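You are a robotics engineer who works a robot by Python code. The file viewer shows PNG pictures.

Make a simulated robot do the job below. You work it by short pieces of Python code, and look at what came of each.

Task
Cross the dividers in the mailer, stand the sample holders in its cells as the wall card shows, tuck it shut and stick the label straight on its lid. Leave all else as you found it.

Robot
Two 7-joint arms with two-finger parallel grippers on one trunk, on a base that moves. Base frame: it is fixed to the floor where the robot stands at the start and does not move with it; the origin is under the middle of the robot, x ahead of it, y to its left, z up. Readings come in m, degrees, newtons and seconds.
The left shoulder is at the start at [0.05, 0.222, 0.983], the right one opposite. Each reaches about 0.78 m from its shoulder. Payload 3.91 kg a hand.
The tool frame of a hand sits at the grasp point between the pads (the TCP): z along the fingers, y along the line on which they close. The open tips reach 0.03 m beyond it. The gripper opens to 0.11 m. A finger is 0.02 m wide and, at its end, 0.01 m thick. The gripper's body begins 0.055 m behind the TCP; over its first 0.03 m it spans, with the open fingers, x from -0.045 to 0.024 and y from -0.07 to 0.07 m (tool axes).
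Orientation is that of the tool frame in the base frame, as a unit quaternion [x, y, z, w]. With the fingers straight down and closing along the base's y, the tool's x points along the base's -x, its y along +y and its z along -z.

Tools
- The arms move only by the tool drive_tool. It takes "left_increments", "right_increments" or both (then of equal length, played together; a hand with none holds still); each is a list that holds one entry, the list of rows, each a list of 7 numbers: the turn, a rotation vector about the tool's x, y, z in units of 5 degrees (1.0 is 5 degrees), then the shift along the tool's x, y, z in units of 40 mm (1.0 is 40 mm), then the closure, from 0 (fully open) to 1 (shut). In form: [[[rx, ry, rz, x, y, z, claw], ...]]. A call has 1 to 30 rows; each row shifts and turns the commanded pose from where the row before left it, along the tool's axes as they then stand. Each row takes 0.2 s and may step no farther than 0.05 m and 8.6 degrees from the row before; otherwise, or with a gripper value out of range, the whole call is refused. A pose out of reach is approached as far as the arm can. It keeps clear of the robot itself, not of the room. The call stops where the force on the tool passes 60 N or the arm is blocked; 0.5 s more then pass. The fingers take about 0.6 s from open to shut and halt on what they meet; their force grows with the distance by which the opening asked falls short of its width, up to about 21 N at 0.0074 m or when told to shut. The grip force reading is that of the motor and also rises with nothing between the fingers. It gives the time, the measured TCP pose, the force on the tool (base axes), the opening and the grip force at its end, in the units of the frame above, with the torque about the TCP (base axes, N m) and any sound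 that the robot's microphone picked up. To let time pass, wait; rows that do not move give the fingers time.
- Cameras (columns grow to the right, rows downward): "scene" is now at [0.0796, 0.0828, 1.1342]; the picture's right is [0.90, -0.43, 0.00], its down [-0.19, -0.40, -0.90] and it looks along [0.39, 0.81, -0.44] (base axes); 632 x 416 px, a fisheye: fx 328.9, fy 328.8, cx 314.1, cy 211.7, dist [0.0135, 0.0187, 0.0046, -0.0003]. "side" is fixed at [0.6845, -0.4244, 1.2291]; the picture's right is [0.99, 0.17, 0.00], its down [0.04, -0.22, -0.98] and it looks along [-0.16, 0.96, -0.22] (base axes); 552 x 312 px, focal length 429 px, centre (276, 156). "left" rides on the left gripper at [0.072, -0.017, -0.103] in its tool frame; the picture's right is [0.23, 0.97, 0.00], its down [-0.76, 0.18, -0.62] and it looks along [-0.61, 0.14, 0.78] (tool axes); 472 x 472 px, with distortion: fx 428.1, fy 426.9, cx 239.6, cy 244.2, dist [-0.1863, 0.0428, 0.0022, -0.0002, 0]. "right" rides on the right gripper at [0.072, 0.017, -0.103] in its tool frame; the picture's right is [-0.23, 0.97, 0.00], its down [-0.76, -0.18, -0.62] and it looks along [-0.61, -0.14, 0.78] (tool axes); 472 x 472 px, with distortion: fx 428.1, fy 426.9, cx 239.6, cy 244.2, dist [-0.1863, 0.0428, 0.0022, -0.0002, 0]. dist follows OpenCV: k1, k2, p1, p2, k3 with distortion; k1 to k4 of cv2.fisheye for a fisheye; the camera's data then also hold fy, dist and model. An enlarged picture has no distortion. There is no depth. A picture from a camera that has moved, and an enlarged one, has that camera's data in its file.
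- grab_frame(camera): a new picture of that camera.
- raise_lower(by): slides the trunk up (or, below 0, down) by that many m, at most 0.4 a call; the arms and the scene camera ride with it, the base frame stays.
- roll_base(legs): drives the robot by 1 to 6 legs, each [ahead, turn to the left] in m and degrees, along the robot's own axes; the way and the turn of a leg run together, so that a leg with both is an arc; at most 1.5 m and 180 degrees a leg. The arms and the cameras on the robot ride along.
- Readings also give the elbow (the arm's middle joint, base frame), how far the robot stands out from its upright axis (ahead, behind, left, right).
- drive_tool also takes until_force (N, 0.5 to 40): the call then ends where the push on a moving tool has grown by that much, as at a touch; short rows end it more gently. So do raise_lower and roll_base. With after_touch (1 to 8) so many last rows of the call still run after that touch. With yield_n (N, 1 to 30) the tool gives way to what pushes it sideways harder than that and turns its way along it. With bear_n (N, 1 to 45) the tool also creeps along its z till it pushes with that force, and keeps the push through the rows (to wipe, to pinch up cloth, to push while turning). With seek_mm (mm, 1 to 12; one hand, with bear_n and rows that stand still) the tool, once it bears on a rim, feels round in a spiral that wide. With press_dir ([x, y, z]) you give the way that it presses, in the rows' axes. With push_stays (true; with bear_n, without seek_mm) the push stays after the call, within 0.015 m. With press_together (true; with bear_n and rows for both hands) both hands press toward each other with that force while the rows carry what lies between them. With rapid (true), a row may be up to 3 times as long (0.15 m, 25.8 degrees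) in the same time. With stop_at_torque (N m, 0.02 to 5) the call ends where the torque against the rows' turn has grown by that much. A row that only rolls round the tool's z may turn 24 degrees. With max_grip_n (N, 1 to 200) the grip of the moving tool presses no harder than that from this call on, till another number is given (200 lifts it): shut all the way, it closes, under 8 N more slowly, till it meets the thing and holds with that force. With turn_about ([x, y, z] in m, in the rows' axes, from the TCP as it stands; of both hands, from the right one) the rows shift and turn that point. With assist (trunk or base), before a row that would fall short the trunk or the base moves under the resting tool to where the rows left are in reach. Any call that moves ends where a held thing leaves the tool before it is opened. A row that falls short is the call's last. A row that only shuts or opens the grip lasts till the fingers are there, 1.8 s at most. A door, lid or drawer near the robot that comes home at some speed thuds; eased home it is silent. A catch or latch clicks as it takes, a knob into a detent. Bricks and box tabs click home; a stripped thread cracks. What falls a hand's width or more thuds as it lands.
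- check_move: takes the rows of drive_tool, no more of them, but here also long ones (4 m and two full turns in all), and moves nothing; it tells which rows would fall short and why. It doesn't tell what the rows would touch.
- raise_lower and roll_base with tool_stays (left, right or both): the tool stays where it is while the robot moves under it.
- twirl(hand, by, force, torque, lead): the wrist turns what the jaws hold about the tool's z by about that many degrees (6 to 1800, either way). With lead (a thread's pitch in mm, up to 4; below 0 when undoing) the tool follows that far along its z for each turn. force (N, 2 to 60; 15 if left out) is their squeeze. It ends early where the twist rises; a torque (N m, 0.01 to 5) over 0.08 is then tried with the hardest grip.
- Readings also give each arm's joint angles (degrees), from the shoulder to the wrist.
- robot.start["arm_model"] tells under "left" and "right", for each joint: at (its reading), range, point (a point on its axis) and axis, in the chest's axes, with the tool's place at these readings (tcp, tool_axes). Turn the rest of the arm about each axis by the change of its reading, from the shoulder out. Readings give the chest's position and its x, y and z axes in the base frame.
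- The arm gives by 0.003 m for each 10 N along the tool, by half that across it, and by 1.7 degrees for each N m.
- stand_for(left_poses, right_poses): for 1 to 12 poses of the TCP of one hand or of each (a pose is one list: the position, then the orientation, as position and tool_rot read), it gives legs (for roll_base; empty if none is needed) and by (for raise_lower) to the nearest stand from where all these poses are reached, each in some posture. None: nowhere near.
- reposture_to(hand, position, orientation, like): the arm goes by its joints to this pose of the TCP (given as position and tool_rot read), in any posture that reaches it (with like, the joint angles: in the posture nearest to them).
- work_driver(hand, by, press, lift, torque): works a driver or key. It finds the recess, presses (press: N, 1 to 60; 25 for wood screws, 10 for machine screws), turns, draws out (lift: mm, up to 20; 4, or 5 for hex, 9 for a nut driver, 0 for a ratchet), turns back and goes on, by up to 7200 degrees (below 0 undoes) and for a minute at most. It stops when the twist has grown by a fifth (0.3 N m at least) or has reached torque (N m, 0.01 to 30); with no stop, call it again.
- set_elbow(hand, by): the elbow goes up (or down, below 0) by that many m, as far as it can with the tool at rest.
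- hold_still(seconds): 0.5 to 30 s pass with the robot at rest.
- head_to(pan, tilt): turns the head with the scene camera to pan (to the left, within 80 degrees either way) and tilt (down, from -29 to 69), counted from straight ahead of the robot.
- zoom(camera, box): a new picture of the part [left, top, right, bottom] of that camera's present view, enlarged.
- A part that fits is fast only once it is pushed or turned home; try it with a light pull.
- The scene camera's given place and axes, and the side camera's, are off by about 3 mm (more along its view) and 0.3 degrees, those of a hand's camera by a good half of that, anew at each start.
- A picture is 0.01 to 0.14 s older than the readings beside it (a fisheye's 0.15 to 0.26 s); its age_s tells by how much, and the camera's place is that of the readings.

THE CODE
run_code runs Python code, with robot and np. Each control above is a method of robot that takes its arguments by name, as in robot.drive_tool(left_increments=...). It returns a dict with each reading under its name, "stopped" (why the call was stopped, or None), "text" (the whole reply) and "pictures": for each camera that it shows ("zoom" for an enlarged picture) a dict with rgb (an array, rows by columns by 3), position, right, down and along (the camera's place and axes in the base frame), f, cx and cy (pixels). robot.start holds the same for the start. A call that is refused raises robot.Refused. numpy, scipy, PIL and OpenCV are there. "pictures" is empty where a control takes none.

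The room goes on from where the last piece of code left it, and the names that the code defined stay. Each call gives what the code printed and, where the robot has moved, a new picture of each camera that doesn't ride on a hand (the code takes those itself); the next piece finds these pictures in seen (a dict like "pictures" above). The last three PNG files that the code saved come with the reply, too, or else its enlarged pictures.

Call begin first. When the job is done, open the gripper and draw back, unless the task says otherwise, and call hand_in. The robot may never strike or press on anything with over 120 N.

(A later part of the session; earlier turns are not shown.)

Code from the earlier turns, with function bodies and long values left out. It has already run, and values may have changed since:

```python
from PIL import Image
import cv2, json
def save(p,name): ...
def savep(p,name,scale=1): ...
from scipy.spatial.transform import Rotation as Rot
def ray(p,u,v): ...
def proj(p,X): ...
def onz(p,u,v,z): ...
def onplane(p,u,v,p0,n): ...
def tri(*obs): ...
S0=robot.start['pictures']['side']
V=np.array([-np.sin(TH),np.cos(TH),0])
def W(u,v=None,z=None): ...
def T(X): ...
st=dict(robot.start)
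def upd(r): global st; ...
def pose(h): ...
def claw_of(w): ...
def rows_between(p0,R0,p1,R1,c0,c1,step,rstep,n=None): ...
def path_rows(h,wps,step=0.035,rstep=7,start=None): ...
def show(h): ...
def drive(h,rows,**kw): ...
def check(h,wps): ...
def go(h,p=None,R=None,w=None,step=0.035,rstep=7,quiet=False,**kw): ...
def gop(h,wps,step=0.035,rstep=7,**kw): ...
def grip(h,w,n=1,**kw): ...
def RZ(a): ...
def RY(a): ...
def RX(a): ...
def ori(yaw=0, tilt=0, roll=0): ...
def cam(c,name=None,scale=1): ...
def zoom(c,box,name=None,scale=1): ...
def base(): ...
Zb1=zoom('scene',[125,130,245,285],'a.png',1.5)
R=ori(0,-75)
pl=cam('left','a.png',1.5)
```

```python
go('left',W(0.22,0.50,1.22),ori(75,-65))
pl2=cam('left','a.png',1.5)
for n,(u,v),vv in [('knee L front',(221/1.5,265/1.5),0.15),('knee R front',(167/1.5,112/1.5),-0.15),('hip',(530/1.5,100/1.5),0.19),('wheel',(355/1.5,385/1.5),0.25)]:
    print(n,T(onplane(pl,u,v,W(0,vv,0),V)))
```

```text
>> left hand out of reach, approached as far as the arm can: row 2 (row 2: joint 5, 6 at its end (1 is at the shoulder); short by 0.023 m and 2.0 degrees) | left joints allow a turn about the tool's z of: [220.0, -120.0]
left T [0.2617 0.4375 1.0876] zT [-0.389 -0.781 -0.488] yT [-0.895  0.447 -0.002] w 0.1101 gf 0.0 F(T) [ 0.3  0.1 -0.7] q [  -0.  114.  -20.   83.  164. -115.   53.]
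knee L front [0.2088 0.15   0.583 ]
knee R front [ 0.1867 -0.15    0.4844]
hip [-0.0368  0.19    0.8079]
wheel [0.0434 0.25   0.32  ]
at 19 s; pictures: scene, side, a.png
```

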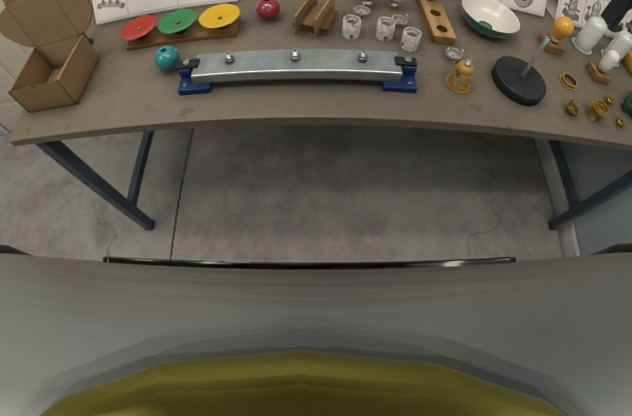

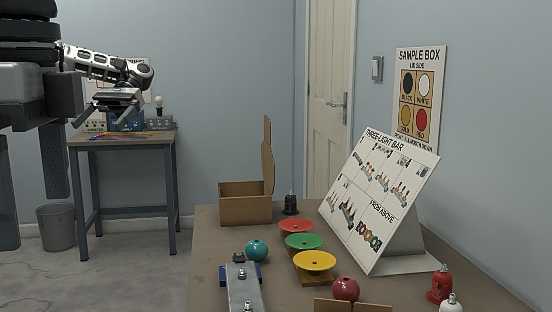

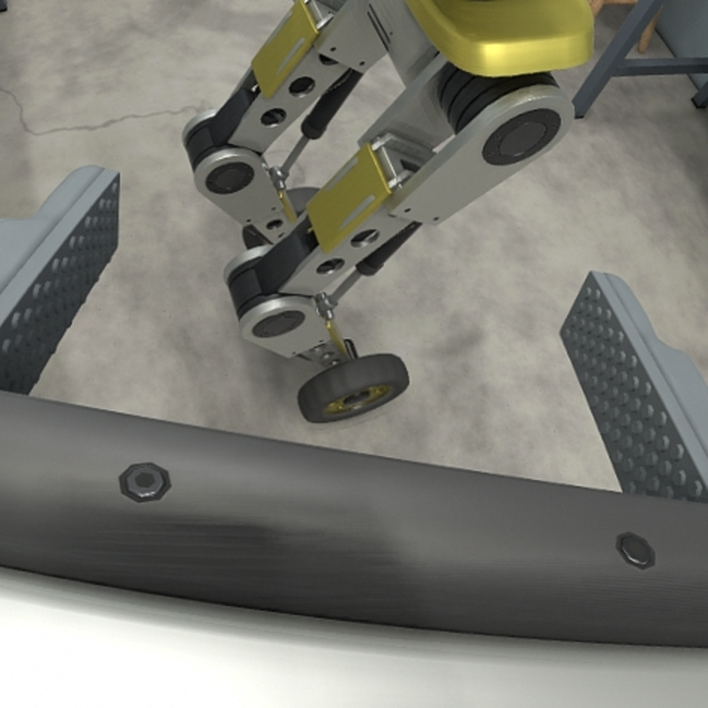

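```python
def bT():
    x,y,hd=st['robot x, y, heading']; a=T([x,y,0]); return a[0],a[1],hd-19
def rel(a,l,z):
    u,v,h=bT(); return W(np.array([u,v,0])+RZ(h)@np.array([a,l,0])+np.array([0,0,z]))
def relori(yaw=0,tilt=0,roll=0): return ori(bT()[2]+yaw,tilt,roll)
def wrap(a): return (a+180)%360-180
def goto(u,v,h,back=False):
    u0,v0,h0=bT(); d=np.hypot(u-u0,v-v0)
    if d>0.01:
        a=np.degrees(np.arctan2(v-v0,u-u0))
        if back: a+=180; d=-d
        legs=[[0,float(wrap(a-h0))],[float(d),0],[0,float(wrap(h-a))]]
    else: legs=[[0,float(wrap(h-h0))]]
    legs=[l for l in legs if abs(l[0])>0.002 or abs(l[1])>0.3]
    t=st['t']
    if legs: upd(robot.roll_base(legs=legs))
    print('legs',np.round(legs,3).tolist(),'took',round(st['t']-t,1)); base()
go('left',W(0.30,0.33,1.14),ori())
go('right',W(0.32,-0.25,1.14),ori())
goto(0.12,0.36,0)
robot.head_to(pan=20,tilt=45)
```

```text
>> left joints allow a turn about the tool's z of: [210.0, -150.0]
left T [0.3009 0.329  1.1373] zT [-0.002 -0.002 -1.   ] yT [-0.002  1.    -0.002] w 0.1101 gf 0.1 F(T) [-0.5  0.1  0.3] q [  8. 125.  14. 118. 131. -91.  30.]
  >> right joints allow a turn about the tool's z of: [300.0, -50.0]
right T [ 0.3228 -0.2477  1.1393] zT [ 0.002 -0.    -1.   ] yT [-0.002  1.    -0.   ] w 0.1103 gf 0.1 F(T) [0.6 0.1 0.3] q [ 121.   62.  -85.  118.  -60.  111. -118.]
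legs [[0.0, 70.997], [0.379, 0.0], [0.0, -71.097]] took 8.5
base T [0.1192 0.3585] hd 1.6000000000000014 chest z 1.1346 out [0.369, 0.293, 0.537, 0.539]
at 32 s; pictures: scene, side
```

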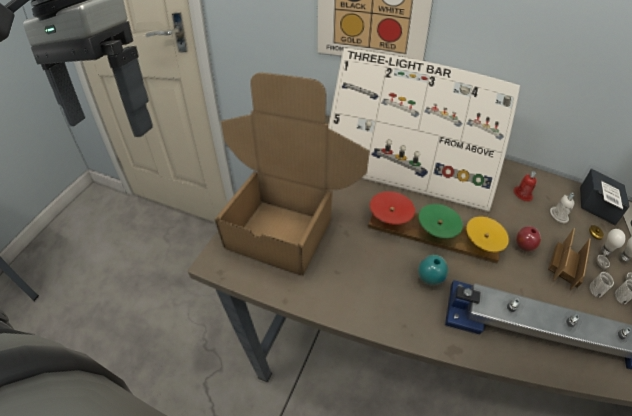

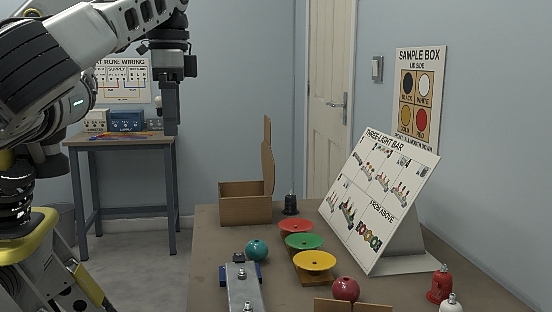

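```python
print('hip plate front',T(onplane(S0,58,210,W(0,0.22,0),V)))
Zb2=zoom('scene',[200,65,380,285],'c.png',1.5)
go('left',W(0.55,0.62,1.02),ori())
L1=cam('left','a.png',2)
go('left',W(0.56,0.62,1.02),ori(0,-14))
L2=cam('left','b.png',2)
```

```text
hip plate front [0.2199 0.22   0.9457]
  >> left joints allow a turn about the tool's z of: [210.0, -140.0]
left T [0.5492 0.6184 1.0228] zT [-0.002  0.002 -1.   ] yT [0.    1.    0.002] w 0.1101 gf 0.1 F(T) [ 0.1  0.6 -0.1] q [-42. 138.  40. 103. 121. -72.  39.]
  >> left joints allow a turn about the tool's z of: [210.0, -140.0]
left T [0.5606 0.6201 1.0182] zT [-0.241 -0.006 -0.971] yT [ 0.003  1.    -0.006] w 0.1101 gf 0.0 F(T) [ 0.3  0.3 -0.4] q [-52. 143.  45.  88. 129. -86.  31.]
at 35 s; pictures: scene, side, c.png, a.png, b.png
```

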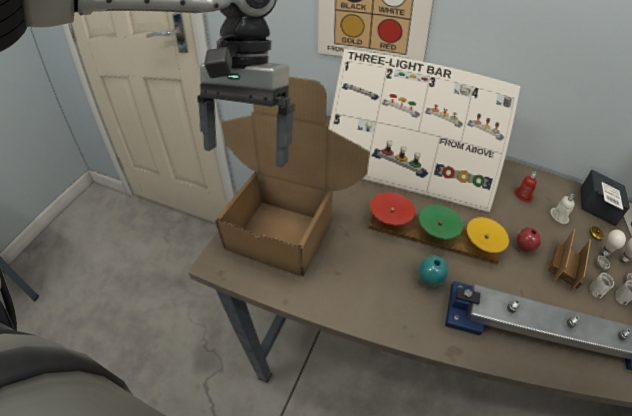

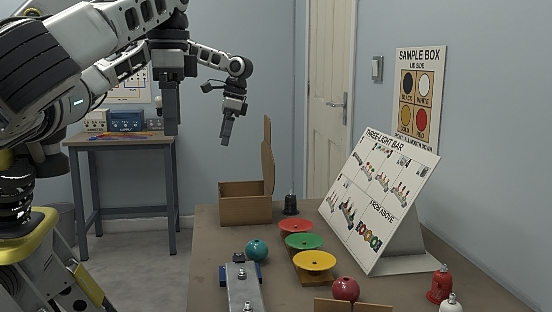

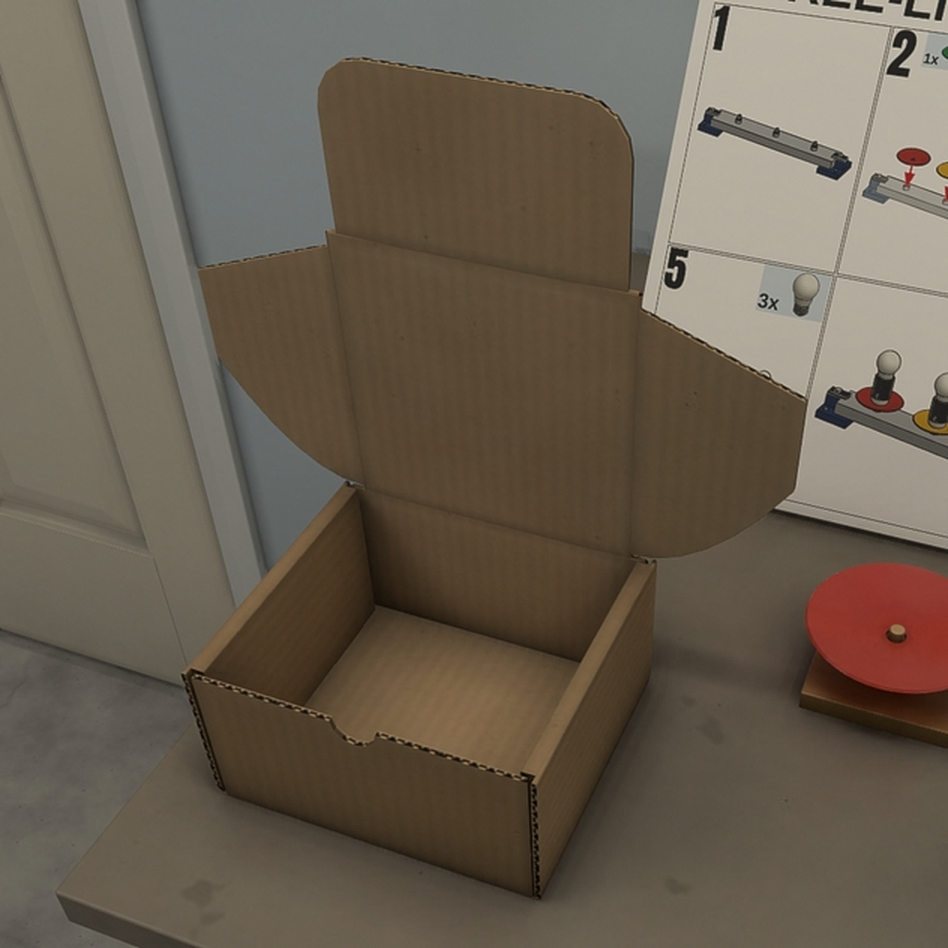

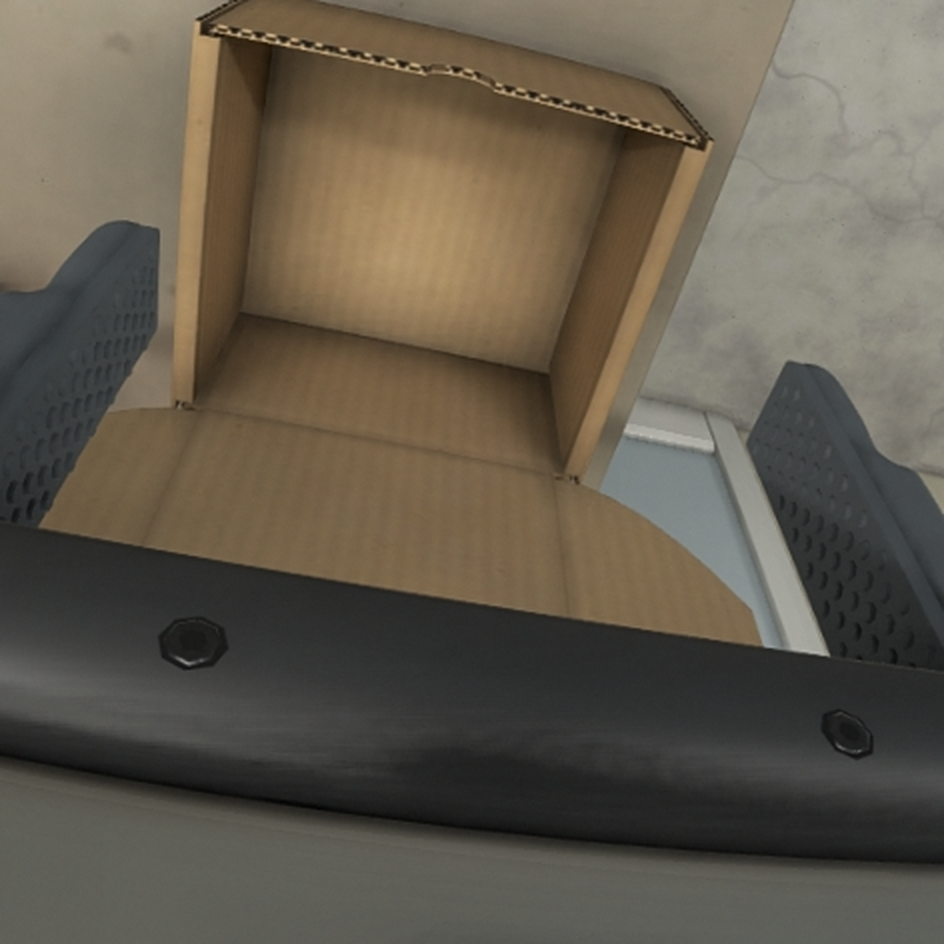

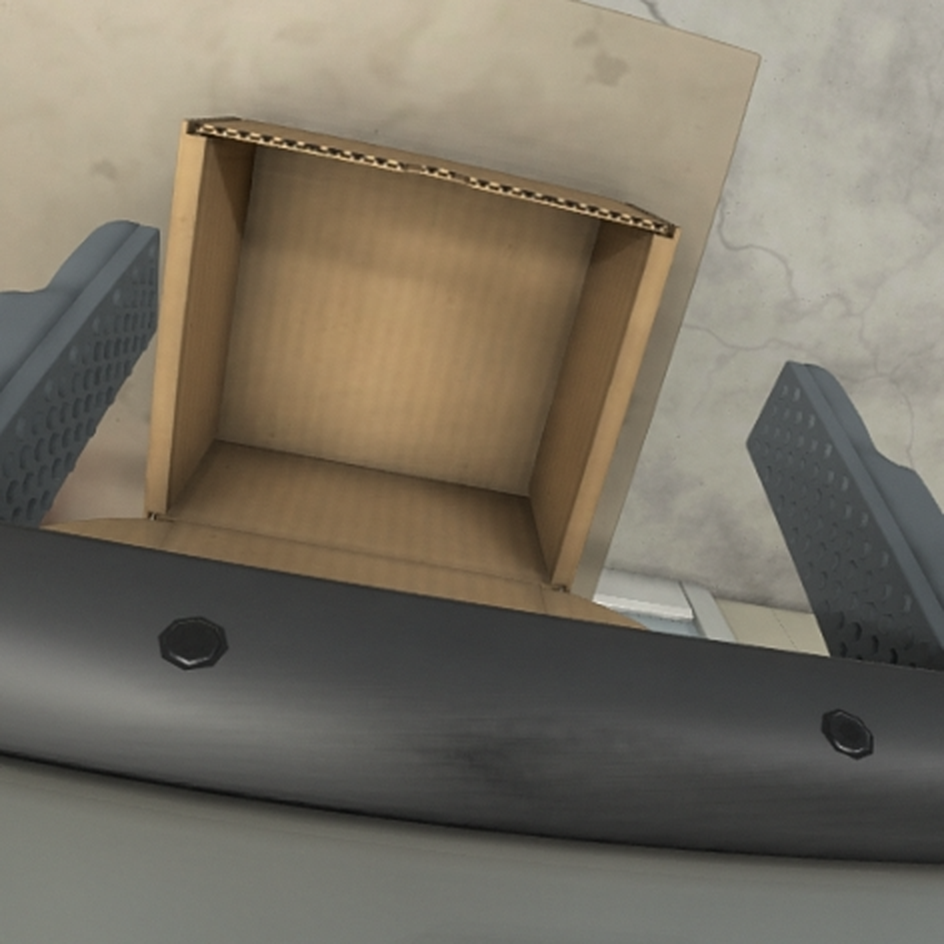

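```python
def o(p,x,y,s=1): return (p,(x+0.5)/s-0.5,(y+0.5)/s-0.5)
def tr(name,*obs):
    X,e=tri(*obs); print(name,T(X),'err mm',(e*1000).round(1)); return T(X)
def oz(p,x,y,s,z): return T(onz(*o(p,x,y,s),z))
tr('FR top',o(L1,198,20,2),o(L2,184,120,2),o(Zb2,538,776,1.5),o(Zb1,482,722,1.5))
tr('FL top',o(L1,713,141,2),o(L2,679,228,2),o(Zb2,182,671,1.5),o(Zb1,171,638,1.5))
tr('BR top',o(L1,174,401,2),o(L2,147,512,2),o(Zb2,656,563,1.5),o(Zb1,709,549,1.5))
tr('BL top',o(L1,581,477,2),o(L2,570,585,2),o(Zb2,346,483,1.5),o(Zb1,424,485,1.5))
tr('BL floor',o(L1,550,373,2),o(L2,529,496,2),o(Zb2,374,605,1.5),o(Zb1,467,624,1.5))
tr('BR floor',o(L1,240,313,2),o(L2,215,440,2))
tr('FR bottom',o(Zb2,539,899,1.5),o(Zb1,520,885,1.5),o(L2,238,119,2))
tr('table corner',o(Zb2,56,893,1.5),o(Zb1,15,876,1.5),o(L2,761,56,2))
tr('lid top L',o(Zb2,327,231,1.5),o(Zb1,371,221,1.5))
tr('lid top R',o(Zb2,642,292,1.5),o(Zb1,632,265,1.5))
tr('wing L top',o(Zb2,198,269,1.5),o(Zb1,271,266,1.5))
tr('wing L low',o(Zb2,219,357,1.5),o(Zb1,296,353,1.5))
tr('wing R top',o(Zb2,806,399,1.5),o(Zb1,786,362,1.5))
tr('wing R low',o(Zb2,796,486,1.5),o(Zb1,798,457,1.5))
tr('wing R root',o(Zb2,642,309,1.5),o(Zb1,636,280,1.5))
tr('tuck top L',o(Zb2,345,59,1.5),o(Zb1,366,61,1.5))
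for n,xy in dict(FRo=(184,120),FLo=(679,228),BRo=(147,512),BLo=(570,585),FRi=(207,136),FLi=(654,235),BRi=(167,516),BLi=(552,585)).items(): print(n,oz(L2,*xy,2,0.842))
```

```text
FR top [0.5336 0.5268 0.8515] err mm [2.7 0.9 3.3 2.5]
FL top [0.5333 0.6934 0.85  ] err mm [1.3 0.7 2.7 1.6]
BR top [0.6779 0.5258 0.8482] err mm [2.3 1.3 2.8 2.6]
BL top [0.6762 0.6921 0.8497] err mm [1.7 0.6 2.6 1.5]
BL floor [0.6747 0.6845 0.7702] err mm [1.5 1.1 2.4 1.2]
BR floor [0.6835 0.5313 0.7542] err mm [0.6 0.6]
FR bottom [0.5342 0.5277 0.7658] err mm [2.4 1.8 1.1]
table corner [0.4597 0.7346 0.7623] err mm [1.3 0.9 0.5]
lid top L [0.6826 0.6865 0.9862] err mm [0.9 0.9]
lid top R [0.6841 0.5417 0.9864] err mm [0.9 0.9]
wing L top [0.6848 0.7623 0.9516] err mm [1. 1.]
wing L low [0.6815 0.7589 0.907 ] err mm [0.6 0.6]
wing R top [0.6857 0.4695 0.9521] err mm [0.6 0.6]
wing R low [0.6837 0.4682 0.9078] err mm [1.5 1.5]
wing R root [0.6843 0.5414 0.979 ] err mm [0.5 0.5]
tuck top L [0.6846 0.6675 1.0612] err mm [0.6 0.6]
FRo [0.5336 0.5249 0.842 ]
FLo [0.5344 0.6955 0.842 ]
BRo [0.6801 0.5251 0.842 ]
BLo [0.6801 0.6949 0.842 ]
FRi [0.5375 0.5333 0.842 ]
FLi [0.5389 0.6876 0.842 ]
BRi [0.6803 0.5331 0.842 ]
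BLi [0.6814 0.6877 0.842 ]
at 35 s; pictures: none, as the robot has not moved
```

```python
import time
print(cv2.__version__, hasattr(cv2,'SIFT_create'))
AM=robot.start['arm_model']
def fk(h,q,full=False):
    m=AM[h]; Tm=np.eye(4); pts=[]
    for i in range(7):
        a=np.array(m['axis'][i]); a=a/np.linalg.norm(a); p=np.array(m['point'][i])
        pts.append(Tm[:3,:3]@p+Tm[:3,3])
        R=Rot.from_rotvec(a*np.radians(q[i]-m['at'][i])).as_matrix()
        M=np.eye(4); M[:3,:3]=R; M[:3,3]=p-R@p
        Tm=Tm@M
    p=Tm[:3,:3]@np.array(m['tcp'])+Tm[:3,3]; R=Tm[:3,:3]@np.array(m['tool_axes']).T
    return (p,R,np.array(pts)) if full else (p,R)
def chest():
    return np.array(st['chest position']),np.array(st['chest axes']).T
for h in ['left','right']:
    c,Rc=chest(); p,R,pts=fk(h,st[h+'_joint angles'],True)
    print(h,T(c+Rc@p),T(pose(h)[0]),np.degrees(Rot.from_matrix((Rc@R).T@pose(h)[1]).magnitude()))
    print(T(c+pts@Rc.T))
print({k:v for k,v in L2.items() if k!='rgb'})
p,R=pose('left'); print(R.T@(L2['position']-p), R.T@L2['right'],R.T@L2['down'],R.T@L2['along'])
```

```text
4.12.0 True
left [0.5601 0.6202 1.0189] [0.5606 0.6201 1.0182] 0.15929115632124435
[[0.1658 0.5174 1.1356]
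 [0.164  0.5818 1.1356]
 [0.2186 0.6376 1.179 ]
 [0.3617 0.7569 1.2743]
 [0.4478 0.7222 1.2583]
 [0.6063 0.621  1.2032]
 [0.5929 0.6208 1.1499]]
right [0.4499 0.1188 1.139 ] [0.4498 0.1202 1.1382] 0.1362249559035024
[[ 0.1747  0.2019  1.1356]
 [ 0.1765  0.1375  1.1356]
 [ 0.2146  0.0597  1.1568]
 [ 0.3174 -0.1123  1.2173]
 [ 0.3693 -0.0456  1.2593]
 [ 0.4496  0.1188  1.329 ]
 [ 0.4497  0.1188  1.274 ]]
{'position': array([0.2906, 0.7403, 1.1373]), 'right': array([-0.5236,  0.8504,  0.0503]), 'down': array([0.7846, 0.4584, 0.4176]), 'along': array([ 0.3321,  0.2581, -0.9073]), 'f': 428.1, 'cx': 239.6, 'cy': 244.2, 'fy': 426.9, 'dist': array([-0.1863,  0.0428,  0.0022, -0.0002,  0.    ]), 'model': 'radial', 'age_s': 0.025}
[ 0.0721 -0.0156 -0.1047] [ 0.2281  0.9736 -0.0018] [-0.7637  0.1778 -0.6207] [-0.6041  0.1429  0.7841]
at 35 s; pictures: none, as the robot has not moved
```

```python
for i in range(4):
    upd(robot.hold_still(seconds=0.5 if i<3 else 3))
    pp=cam('left'); p,R=pose('left')
    print(st['t'],T(p),R.T@(pp['position']-p), R.T@pp['along'], st['chest position'],st['robot x, y, heading'],st['left_wrist_force'])
print(st['text'])
```

```text
35.4 [0.5608 0.6202 1.0183] [ 0.0737 -0.0166 -0.1038] [-0.6069  0.143   0.7817] [-0.0028, 0.378, 1.1356] [-0.0039, 0.3778, 20.6] [0.0, -0.8, 0.3]
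35.9 [0.5608 0.6203 1.0183] [ 0.0738 -0.0165 -0.1038] [-0.6071  0.143   0.7816] [-0.0028, 0.378, 1.1356] [-0.0039, 0.3778, 20.6] [-0.7, 0.0, 0.0]
36.4 [0.5608 0.6203 1.0183] [ 0.0738 -0.0165 -0.1038] [-0.6071  0.1429  0.7816] [-0.0028, 0.378, 1.1356] [-0.0039, 0.3778, 20.6] [-0.8, 0.5, 0.0]
39.4 [0.5608 0.6203 1.0183] [ 0.0738 -0.0165 -0.1038] [-0.6071  0.1429  0.7816] [-0.0028, 0.378, 1.1356] [-0.0039, 0.3778, 20.6] [0.6, -0.7, 0.8]
t: 39.4
left_position: [0.3283, 0.7691, 1.0183]
left_tool_rot: [-0.162, 0.979, -0.023, -0.119]
left_wrist_force: [0.6, -0.7, 0.8]
left_mean force: [0.0, 0.08, -0.01]
left_torque: [0.0, 0.01, 0.01]
left_grip_width: 0.1101
left_finger_force: 0.0
left_joint angles: [-52.2, 142.6, 44.8, 88.1, 128.8, -85.4, 31.0]
left_elbow: [0.0961, 0.8349, 1.2733]
right_position: [0.3863, 0.2601, 1.1381]
right_tool_rot: [-0.175, 0.985, 0.0, -0.001]
right_wrist_force: [-0.2, -0.4, 0.3]
right_mean force: [-0.05, -0.07, 0.3]
right_torque: [0.01, 0.0, 0.01]
right_grip_width: 0.1103
right_finger_force: 0.1
right_joint angles: [120.7, 62.1, -84.6, 118.2, -60.4, 110.8, -117.1]
right_elbow: [0.3363, -0.0021, 1.2151]
trunk travel left (down, up): [-0.376, 0.106]
robot x, y, heading: [-0.0039, 0.3778, 20.6]
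stands out: [0.547, 0.293, 0.466, 0.539]
chest position: [-0.0028, 0.378, 1.1356]
chest axes: [[0.936, 0.352, 0.0], [-0.352, 0.936, 0.0], [0.0, 0.0, 1.0]]
head pan, tilt: [20.0, 44.9]
at 39 s; pictures: scene, side
```

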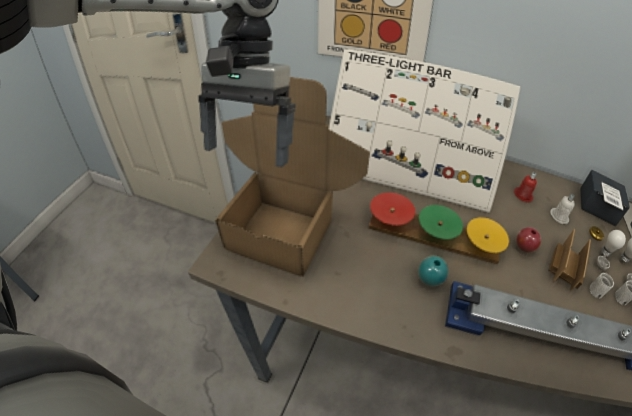

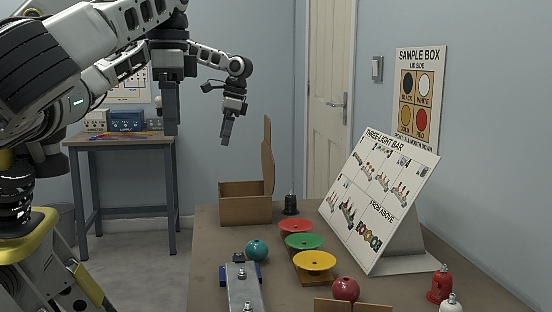

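```python
C1=seen['scene']
tr('card TL',(C1,342,48),(S0,366,127)); tr('card TR',(C1,521,85),(S0,441,157)); tr('card BR',(C1,492,208),(S0,369,276))
print('card BL',T(onz(S0,318,210,0.762)))
DB=[]
def snap(h,box=None,name=None,scale=1,keep=True):
    p=cam(h) if box is None else zoom(h,box)
    p=dict(p); p['cam']=h; p['tcp']=pose(h) if h in('left','right') else None
    if h in('left','right'):
        c,Rc=chest(); pf,Rf=fk(h,st[h+'_joint angles']); p['fk']=(c+Rc@pf,Rc@Rf)
    if keep: DB.append(p)
    if name: savep(p,name,scale)
    return p
def still(s=0.5): return upd(robot.hold_still(seconds=s))
go('left',W(0.50,0.66,1.12),ori(),quiet=True)
views=[((0.58,0.12,1.00),(0,0)),((0.62,0.05,1.0),(25,0)),((0.60,0.2,1.0),(-30,10)),((0.58,0.25,1.02),(20,30)),((0.60,0.10,1.05),(45,25)),((0.66,0.00,1.0),(80,0)),((0.55,0.30,0.98),(0,35))]
for v_,(yw,tl) in views:
    print(v_,yw,tl,check('right',[(W(v_),ori(yw,tl))]))
```

```text
card TL [0.9919 0.617  1.0271] err mm [1.1 1.1]
card TR [0.9958 0.1911 1.0286] err mm [0.3 0.3]
card BR [0.8495 0.1873 0.7715] err mm [3.2 3.2]
card BL [0.8507 0.6332 0.762 ]
  >> left joints allow a turn about the tool's z of: [210.0, -150.0]
(0.58, 0.12, 1.0) 0 0 every row is in reach
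(0.62, 0.05, 1.0) 25 0 every row is in reach
(0.6, 0.2, 1.0) -30 10 every row is in reach
(0.58, 0.25, 1.02) 20 30 every row is in reach
(0.6, 0.1, 1.05) 45 25 right hand would fall short: row 6 (row 6: joint 7 at its end (1 is at the shoulder); short by 0.028 m and 8.0 degrees; another posture of the arm reaches the last pose; with assist the robot looks for a place from which the rows are in reach)
(0.66, 0.0, 1.0) 80 0 right hand would fall short: row 5, 6, 7, 8, 9, 10 (row 5: joint 6, 7 at its end (1 is at the shoulder); short by 0.012 m and 3.0 degrees; another posture of the arm reaches the last pose; with assist the robot looks for a place from which the rows are in reach)
(0.55, 0.3, 0.98) 0 35 every row is in reach
at 41 s; pictures: scene, side
```

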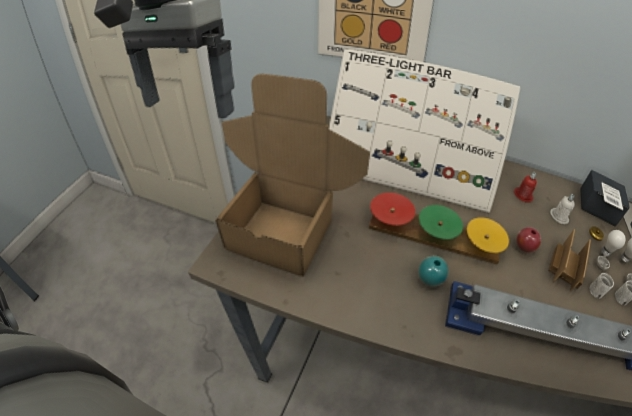

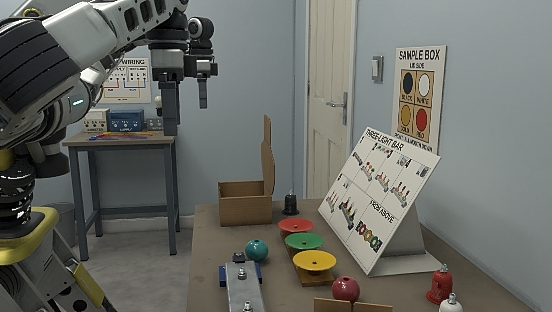

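```python
def montage(ps,name,cols=3,size=472):
    ims=[Image.fromarray(p['rgb']).resize((size,int(size*p['rgb'].shape[0]/p['rgb'].shape[1]))) for p in ps]
    hh=max(i.height for i in ims)
    M=Image.new('RGB',(cols*size,hh*((len(ims)+cols-1)//cols)))
    for k,i in enumerate(ims): M.paste(i,((k%cols)*size,(k//cols)*hh))
    M.save(name)
views=[((0.58,0.10,1.02),(0,0)),((0.66,0.03,1.0),(20,0)),((0.62,0.15,1.0),(-40,10)),((0.62,0.25,1.0),(10,30)),((0.60,0.35,1.02),(-25,35)),((0.66,0.22,1.04),(30,25)),((0.66,0.12,1.0),(-90,10))]
ps=[]
for v_,(yw,tl) in views:
    c=check('right',[(W(v_),ori(yw,tl))])
    if not c.startswith('every'): print(v_,c); continue
    go('right',W(v_),ori(yw,tl)); still()
    ps.append(snap('right')); snap('right',[40,0,380,300])
montage(ps,'a.png',4,400)
```

```text
>> right joints allow a turn about the tool's z of: [310.0, -30.0]
right T [0.5804 0.0992 1.0211] zT [-0.001  0.004 -1.   ] yT [-0.004  1.     0.004] w 0.1103 gf 0.1 F(T) [-0.5  0.4 -1.6] q [ 103.   55.  -94.   98.  -81.   96. -135.]
(0.66, 0.03, 1.0) right hand would fall short: row 3 (row 3: joint 7 at its end (1 is at the shoulder); short by 0.007 m and 1.0 degrees; another posture of the arm reaches the last pose; with assist the robot looks for a place from which the rows are in reach)
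  >> right joints allow a turn about the tool's z of: [260.0, -80.0]
right T [0.6216 0.1519 1.0005] zT [ 0.135 -0.121 -0.983] yT [ 0.648  0.761 -0.004] w 0.1103 gf 0.2 F(T) [ 0.   1.4 -0.1] q [102.  43. -98.  96. -91.  91. -86.]
  >> right joints allow a turn about the tool's z of: [310.0, -60.0]
right T [0.6189 0.249  1.0003] zT [ 0.493  0.089 -0.865] yT [-0.18   0.984 -0.002] w 0.1103 gf 0.1 F(T) [-0.2  0.2 -0.4] q [ 101.   41.  -97.  112. -110.   73. -114.]
  >> right joints allow a turn about the tool's z of: [250.0, -100.0]
right T [0.5994 0.3504 1.0191] zT [ 0.517 -0.243 -0.821] yT [0.425 0.905 0.   ] w 0.1103 gf 0.1 F(T) [0.3 0.1 0. ] q [ 104.   11.  -97.   98. -110.   97.  -68.]
  >> right joints allow a turn about the tool's z of: [320.0, -10.0]
right T [0.6591 0.2182 1.0411] zT [ 0.368  0.216 -0.905] yT [-0.5    0.866  0.003] w 0.1103 gf 0.0 F(T) [0.7 0.9 0.2] q [ 101.   43.  -91.   96.  -92.   73. -154.]
  >> right joints allow a turn about the tool's z of: [220.0, -120.0]
right T [0.6613 0.1193 1.0008] zT [ 0.003 -0.176 -0.984] yT [ 1.    -0.006  0.004] w 0.1103 gf 0.0 F(T) [-0.5  0.2  0.3] q [102.  37. -99.  76. -88.  97. -50.]
at 56 s; pictures: scene, side, a.png
```

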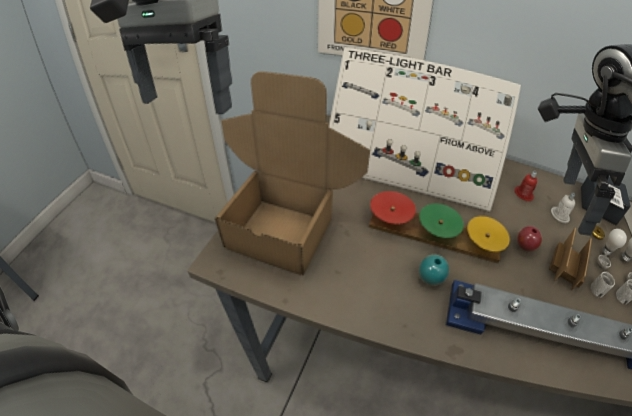

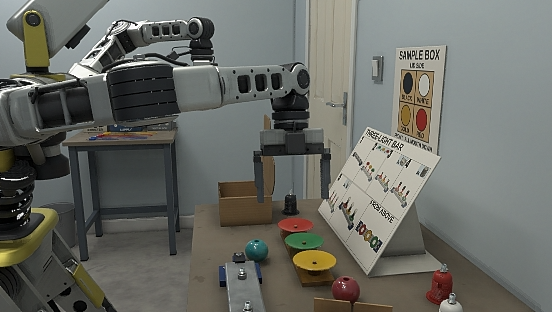

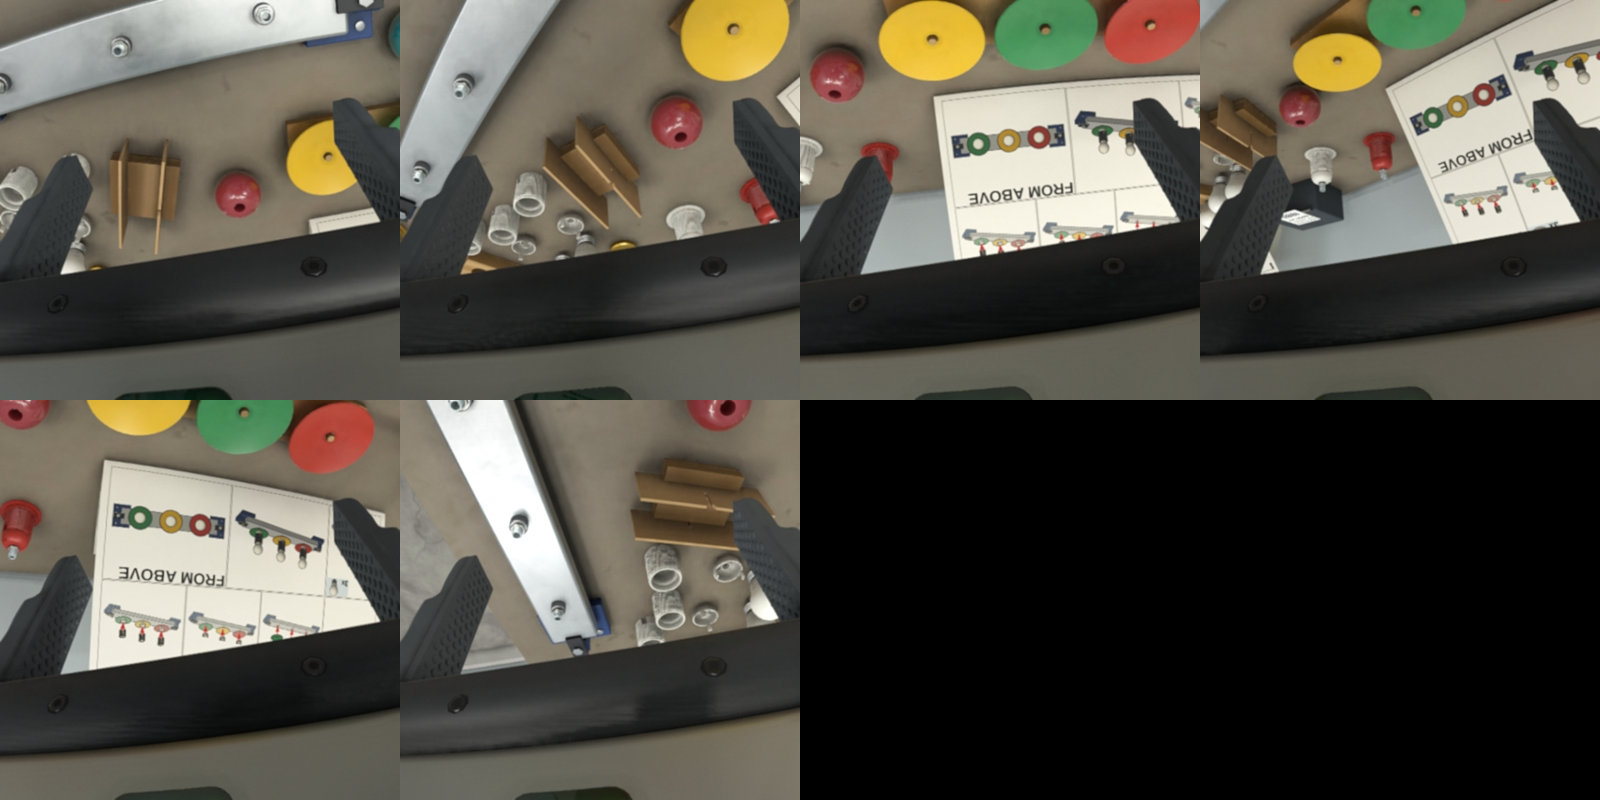

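```python
CAMP={'left':np.array([0.072,-0.017,-0.103]),'right':np.array([0.072,0.017,-0.103])}
CAMA={'left':np.array([-0.42,0.13,0.90]),'right':np.array([-0.42,-0.13,0.90])}
def lookat(h,target,R,dist):
    a=CAMA[h]/np.linalg.norm(CAMA[h])
    return W(target)-R@a*dist-R@CAMP[h]
def tryviews(h,views,ok=lambda p:True):
    ps=[]
    for tg,(yw,tl,rl),d in views:
        R=ori(yw,tl,rl); p=lookat(h,tg,R,d)
        c=check(h,[(p,R)])
        if not c.startswith('every') or not ok(T(p)): print('skip',T(p),yw,tl,rl,c[:90]); continue
        go(h,p,R,quiet=True); still(); show(h)
        ps.append(snap(h)); snap(h,[80,0,370,290])
    return ps
_upd=upd
def upd(r):
    global st
    for k,v in r.items():
        if k not in('pictures',): st[k]=v
    if r.get('stopped'): print('STOPPED:',r['stopped'])
    known=('t:','left_','right_','trunk travel','robot x','stands out','chest ','head pan','left joints allow','right joints allow')
    extra=[l for l in r['text'].split('\n') if l.strip() and not l.startswith(known)]
    if extra: print('  >>',' | '.join(extra))
    return r
tg=(0.90,0.33,0.86)
ok=lambda p:p[2]>0.9 and p[0]<0.80 and p[1]<0.40
ps=tryviews('right',[(tg,(10,30,40),0.33),(tg,(10,45,90),0.33),(tg,(10,60,130),0.33),(tg,(10,70,175),0.33),(tg,(25,45,100),0.26),(tg,(-10,40,50),0.26),(tg,(10,25,0),0.25)],ok)
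montage(ps,'a.png',4,300)
go('right',W(0.5,0.05,1.1),ori(-20))
```

```text
right T [0.7639 0.3717 1.0088] zT [ 0.488  0.084 -0.869] yT [0.416 0.853 0.316] w 0.1103 gf 0.0 F(T) [ 0.3 -0.   0. ] q [  97.    4.  -95.   53. -102.   69.  -96.]
right T [0.7722 0.3741 1.0139] zT [ 0.698  0.128 -0.705] yT [0.694 0.122 0.709] w 0.1103 gf 0.0 F(T) [ 0.6  0.3 -1. ] q [  95.   10.  -94.   68. -122.   61.  -31.]
right T [0.7613 0.3391 1.0122] zT [ 0.853  0.147 -0.5  ] yT [ 0.488 -0.565  0.666] w 0.1103 gf 0.1 F(T) [-0.4  0.1 -0.3] q [  86.   21.  -89.   86. -149.   61.   22.]
right T [0.7445 0.2842 0.9928] zT [ 0.923  0.156 -0.351] yT [ 0.196 -0.977  0.083] w 0.1103 gf 0.0 F(T) [ 0.4  0.5 -0.6] q [ 119.   12. -146.   97. -164.   46.  131.]
skip [0.8168 0.3282 0.9686] 25 45 100 right hand would fall short: row 1 (row 1: joint 3, 5 at its end (1 is at the shoulder); s
skip [0.8158 0.3846 0.953 ] -10 40 50 right hand would fall short: row 1 (row 1: joint 3, 5 at its end (1 is at the shoulder); s
skip [0.8174 0.3311 0.9564] 10 25 0 right hand would fall short: row 1, 2, 3, 4 (row 1: joint 3, 5 at its end (1 is at the sho
  >> right hand out of reach, approached as far as the arm can: row 1 (row 1: joint 3, 5 at its end (1 is at the shoulder); short by 0.016 m and 7.0 degrees)
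right T [0.7444 0.2842 0.9927] zT [ 0.924  0.156 -0.35 ] yT [ 0.197 -0.977  0.083] w 0.1103 gf 0.0 F(T) [0.7 0.3 0.2] q [ 119.   12. -146.   97. -164.   46.  131.]
at 67 s; pictures: scene, side, a.png
```

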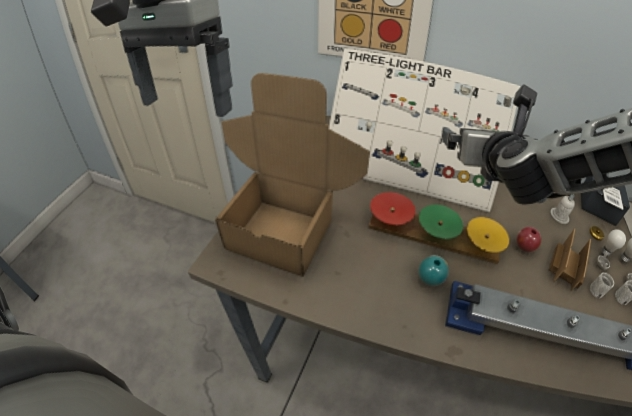

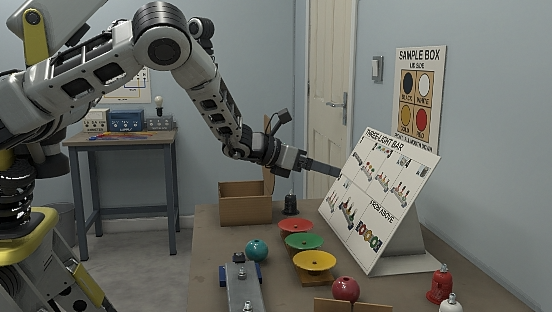

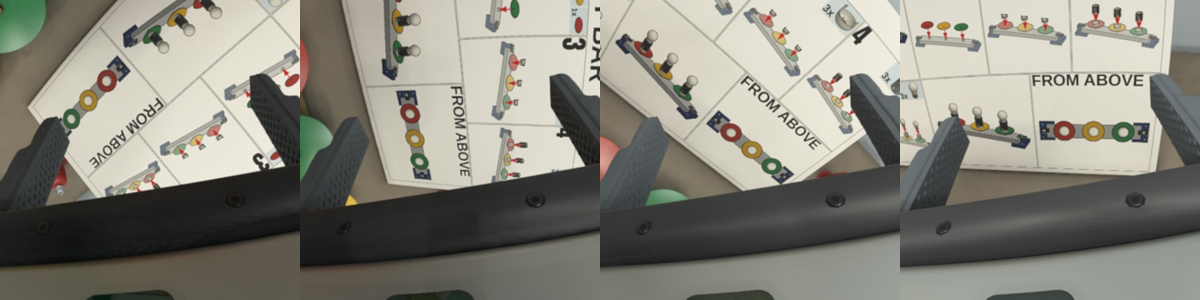

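```python
from scipy.optimize import least_squares
RNG=np.array(AM['left']['range'])
def ik_all(h,p,R,n=40,seed=0,ch=None,q0=None):
    c,Rc=chest() if ch is None else ch
    pl=Rc.T@(p-c); Rl=Rc.T@R
    rs=np.random.RandomState(seed); sols=[]
    mid=RNG.mean(1); half=(RNG[:,1]-RNG[:,0])/2
    def f(q):
        pp,RR=fk(h,q)
        return np.r_[(pp-pl)*1000,np.degrees(Rot.from_matrix(RR.T@Rl).as_rotvec())*3,0.3*((q-mid)/half)**3]
    for i in range(n):
        q=RNG[:,0]+(RNG[:,1]-RNG[:,0])*(0.05+0.9*rs.rand(7)) if q0 is None else np.clip(np.array(q0,float),RNG[:,0]+.1,RNG[:,1]-.1)
        s=least_squares(f,q,bounds=(RNG[:,0],RNG[:,1]),max_nfev=60)
        if np.linalg.norm(s.fun[:6])<1 and not any(np.abs(s.x-x).max()<25 for x in sols): sols.append(s.x)
        if q0 is not None: break
    return sols
def showik(h,p,R,n=16,ch=None):
    c,Rc=chest() if ch is None else ch
    ss=ik_all(h,p,R,n,ch=ch)
    for q in ss:
        print('  ',q.round(),'margin',np.minimum(q-RNG[:,0],RNG[:,1]-q).min().round(),'elbow',T(c+Rc@fk(h,q,True)[2][3]))
    return ss
p,R=pose('right')
for wps in [[(W(0.72,0.28,1.0),ori(10,50,170)),(W(0.68,0.2,1.03),ori(0,20,130)),(W(0.55,0.05,1.1),ori(-20))],
            [(W(0.76,0.34,1.01),ori(10,60,130)),(W(0.66,0.2,1.05),ori(10,30,40)),(W(0.55,0.05,1.1),ori(-20))],
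            [(W(0.68,0.24,1.02),R),(W(0.55,0.05,1.1),ori(-20))]]:
    print(check('right',wps))
t=time.time(); showik('right',W(0.55,0.05,1.1),ori(-20)); print(time.time()-t)
```

```text
every row is in reach
every row is in reach
right hand would fall short: row 1 (row 1: joint 5 at its end (1 is at the shoulder); short by 0.014 m and 0.0 degrees; another posture of the arm reaches the last pose; with assist the robot looks for a place from which the rows are in reach)
   [ 116.   62.  -94.   98.  -75.  107. -120.] margin 8.0 elbow [ 0.3268 -0.1109  1.2028]
   [145. -23. 133.  98.  42.  74. 153.] margin 0.0 elbow [0.3477 0.2457 1.3543]
   [ 121.   62. -101.   98.  107. -104.   59.] margin 11.0 elbow [ 0.3226 -0.1103  1.2132]
3.383723497390747
at 67 s; pictures: scene, side
```

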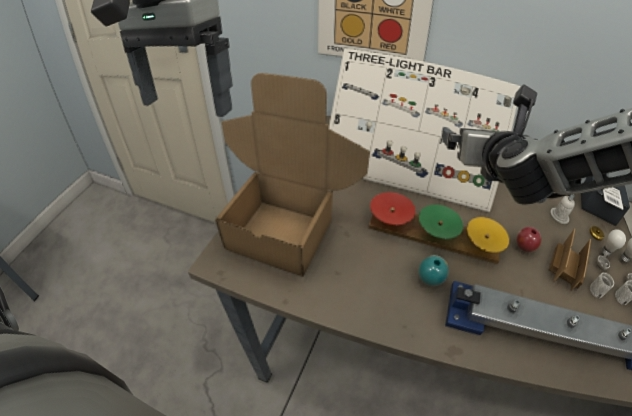

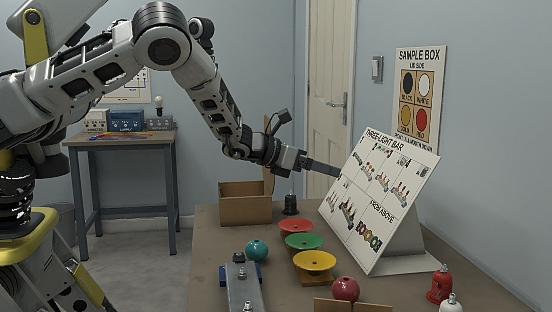

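```python
gop('right',[(W(0.72,0.28,1.0),ori(10,50,170)),(W(0.68,0.2,1.03),ori(0,20,130)),(W(0.50,-0.05,1.1),ori(-20))])
still()
for b in ([325,45,525,215],[340,130,500,270],[200,65,380,285],[500,160,632,310]): snap('scene',b)
for b in ([310,120,450,280],[340,190,400,260],[390,40,455,150],[200,100,330,240]): snap('side',b)
def gosafe(h,wps,**kw):
    c=check(h,wps)
    if not c.startswith('every'): print('NOT MOVED:',c); return None
    return gop(h,wps,**kw)
gosafe('left',[(W(0.50,0.40,1.12),ori(0,10))])
for tg,o_,d in [((0.90,0.33,0.86),(-5,30,0),0.40),((0.90,0.33,0.86),(-5,35,40),0.38),((0.90,0.33,0.86),(-5,45,90),0.36),((0.90,0.33,0.86),(-5,30,-40),0.38),((0.90,0.33,0.86),(-5,45,-90),0.36)]:
    R=ori(*o_); p=lookat('left',tg,R,d); print(T(p),check('left',[(p,R)])[:100])
```

```text
right T [ 0.4995 -0.0491  1.1011] zT [ 0.001  0.002 -1.   ] yT [0.343 0.94  0.002] w 0.1103 gf 0.0 F(T) [0.  0.1 0.7] q [ 139.   77. -117.  101.  -76.  109. -135.]
NOT MOVED: left hand would fall short: row 5, 6 (row 5: joint 2 at its end (1 is at the shoulder); short by 0.024 m and 1.0 degrees; another posture of the arm reaches the last pose; with assist the robot looks for a place from which the rows are in reach)
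[0.6867 0.3136 1.0342] left hand would fall short: row 5, 6, 7, 8, 9 (row 5: joint 1, 2 at its end (1 is at the shoulder); 
[0.6949 0.3794 1.005 ] left hand would fall short: row 5, 6, 7, 8 (row 5: joint 1, 2 at its end (1 is at the shoulder); sho
[0.7306 0.4241 0.9949] left hand would fall short: row 9, 10, 11, 12, 13 (row 9: joint 1, 2 at its end (1 is at the shoulde
[0.7344 0.2633 1.0434] left hand would fall short: row 5, 6, 7, 8, 9, 10 (row 5: joint 1, 2 at its end (1 is at the shoulde
[0.7588 0.2631 1.0369] left hand would fall short: row 7, 8, 9, 10, 11, 12 (row 7: joint 1, 2 at its end (1 is at the shoul
at 73 s; pictures: scene, side, 141_zoom.png, 142_zoom.png, 143_zoom.png
```

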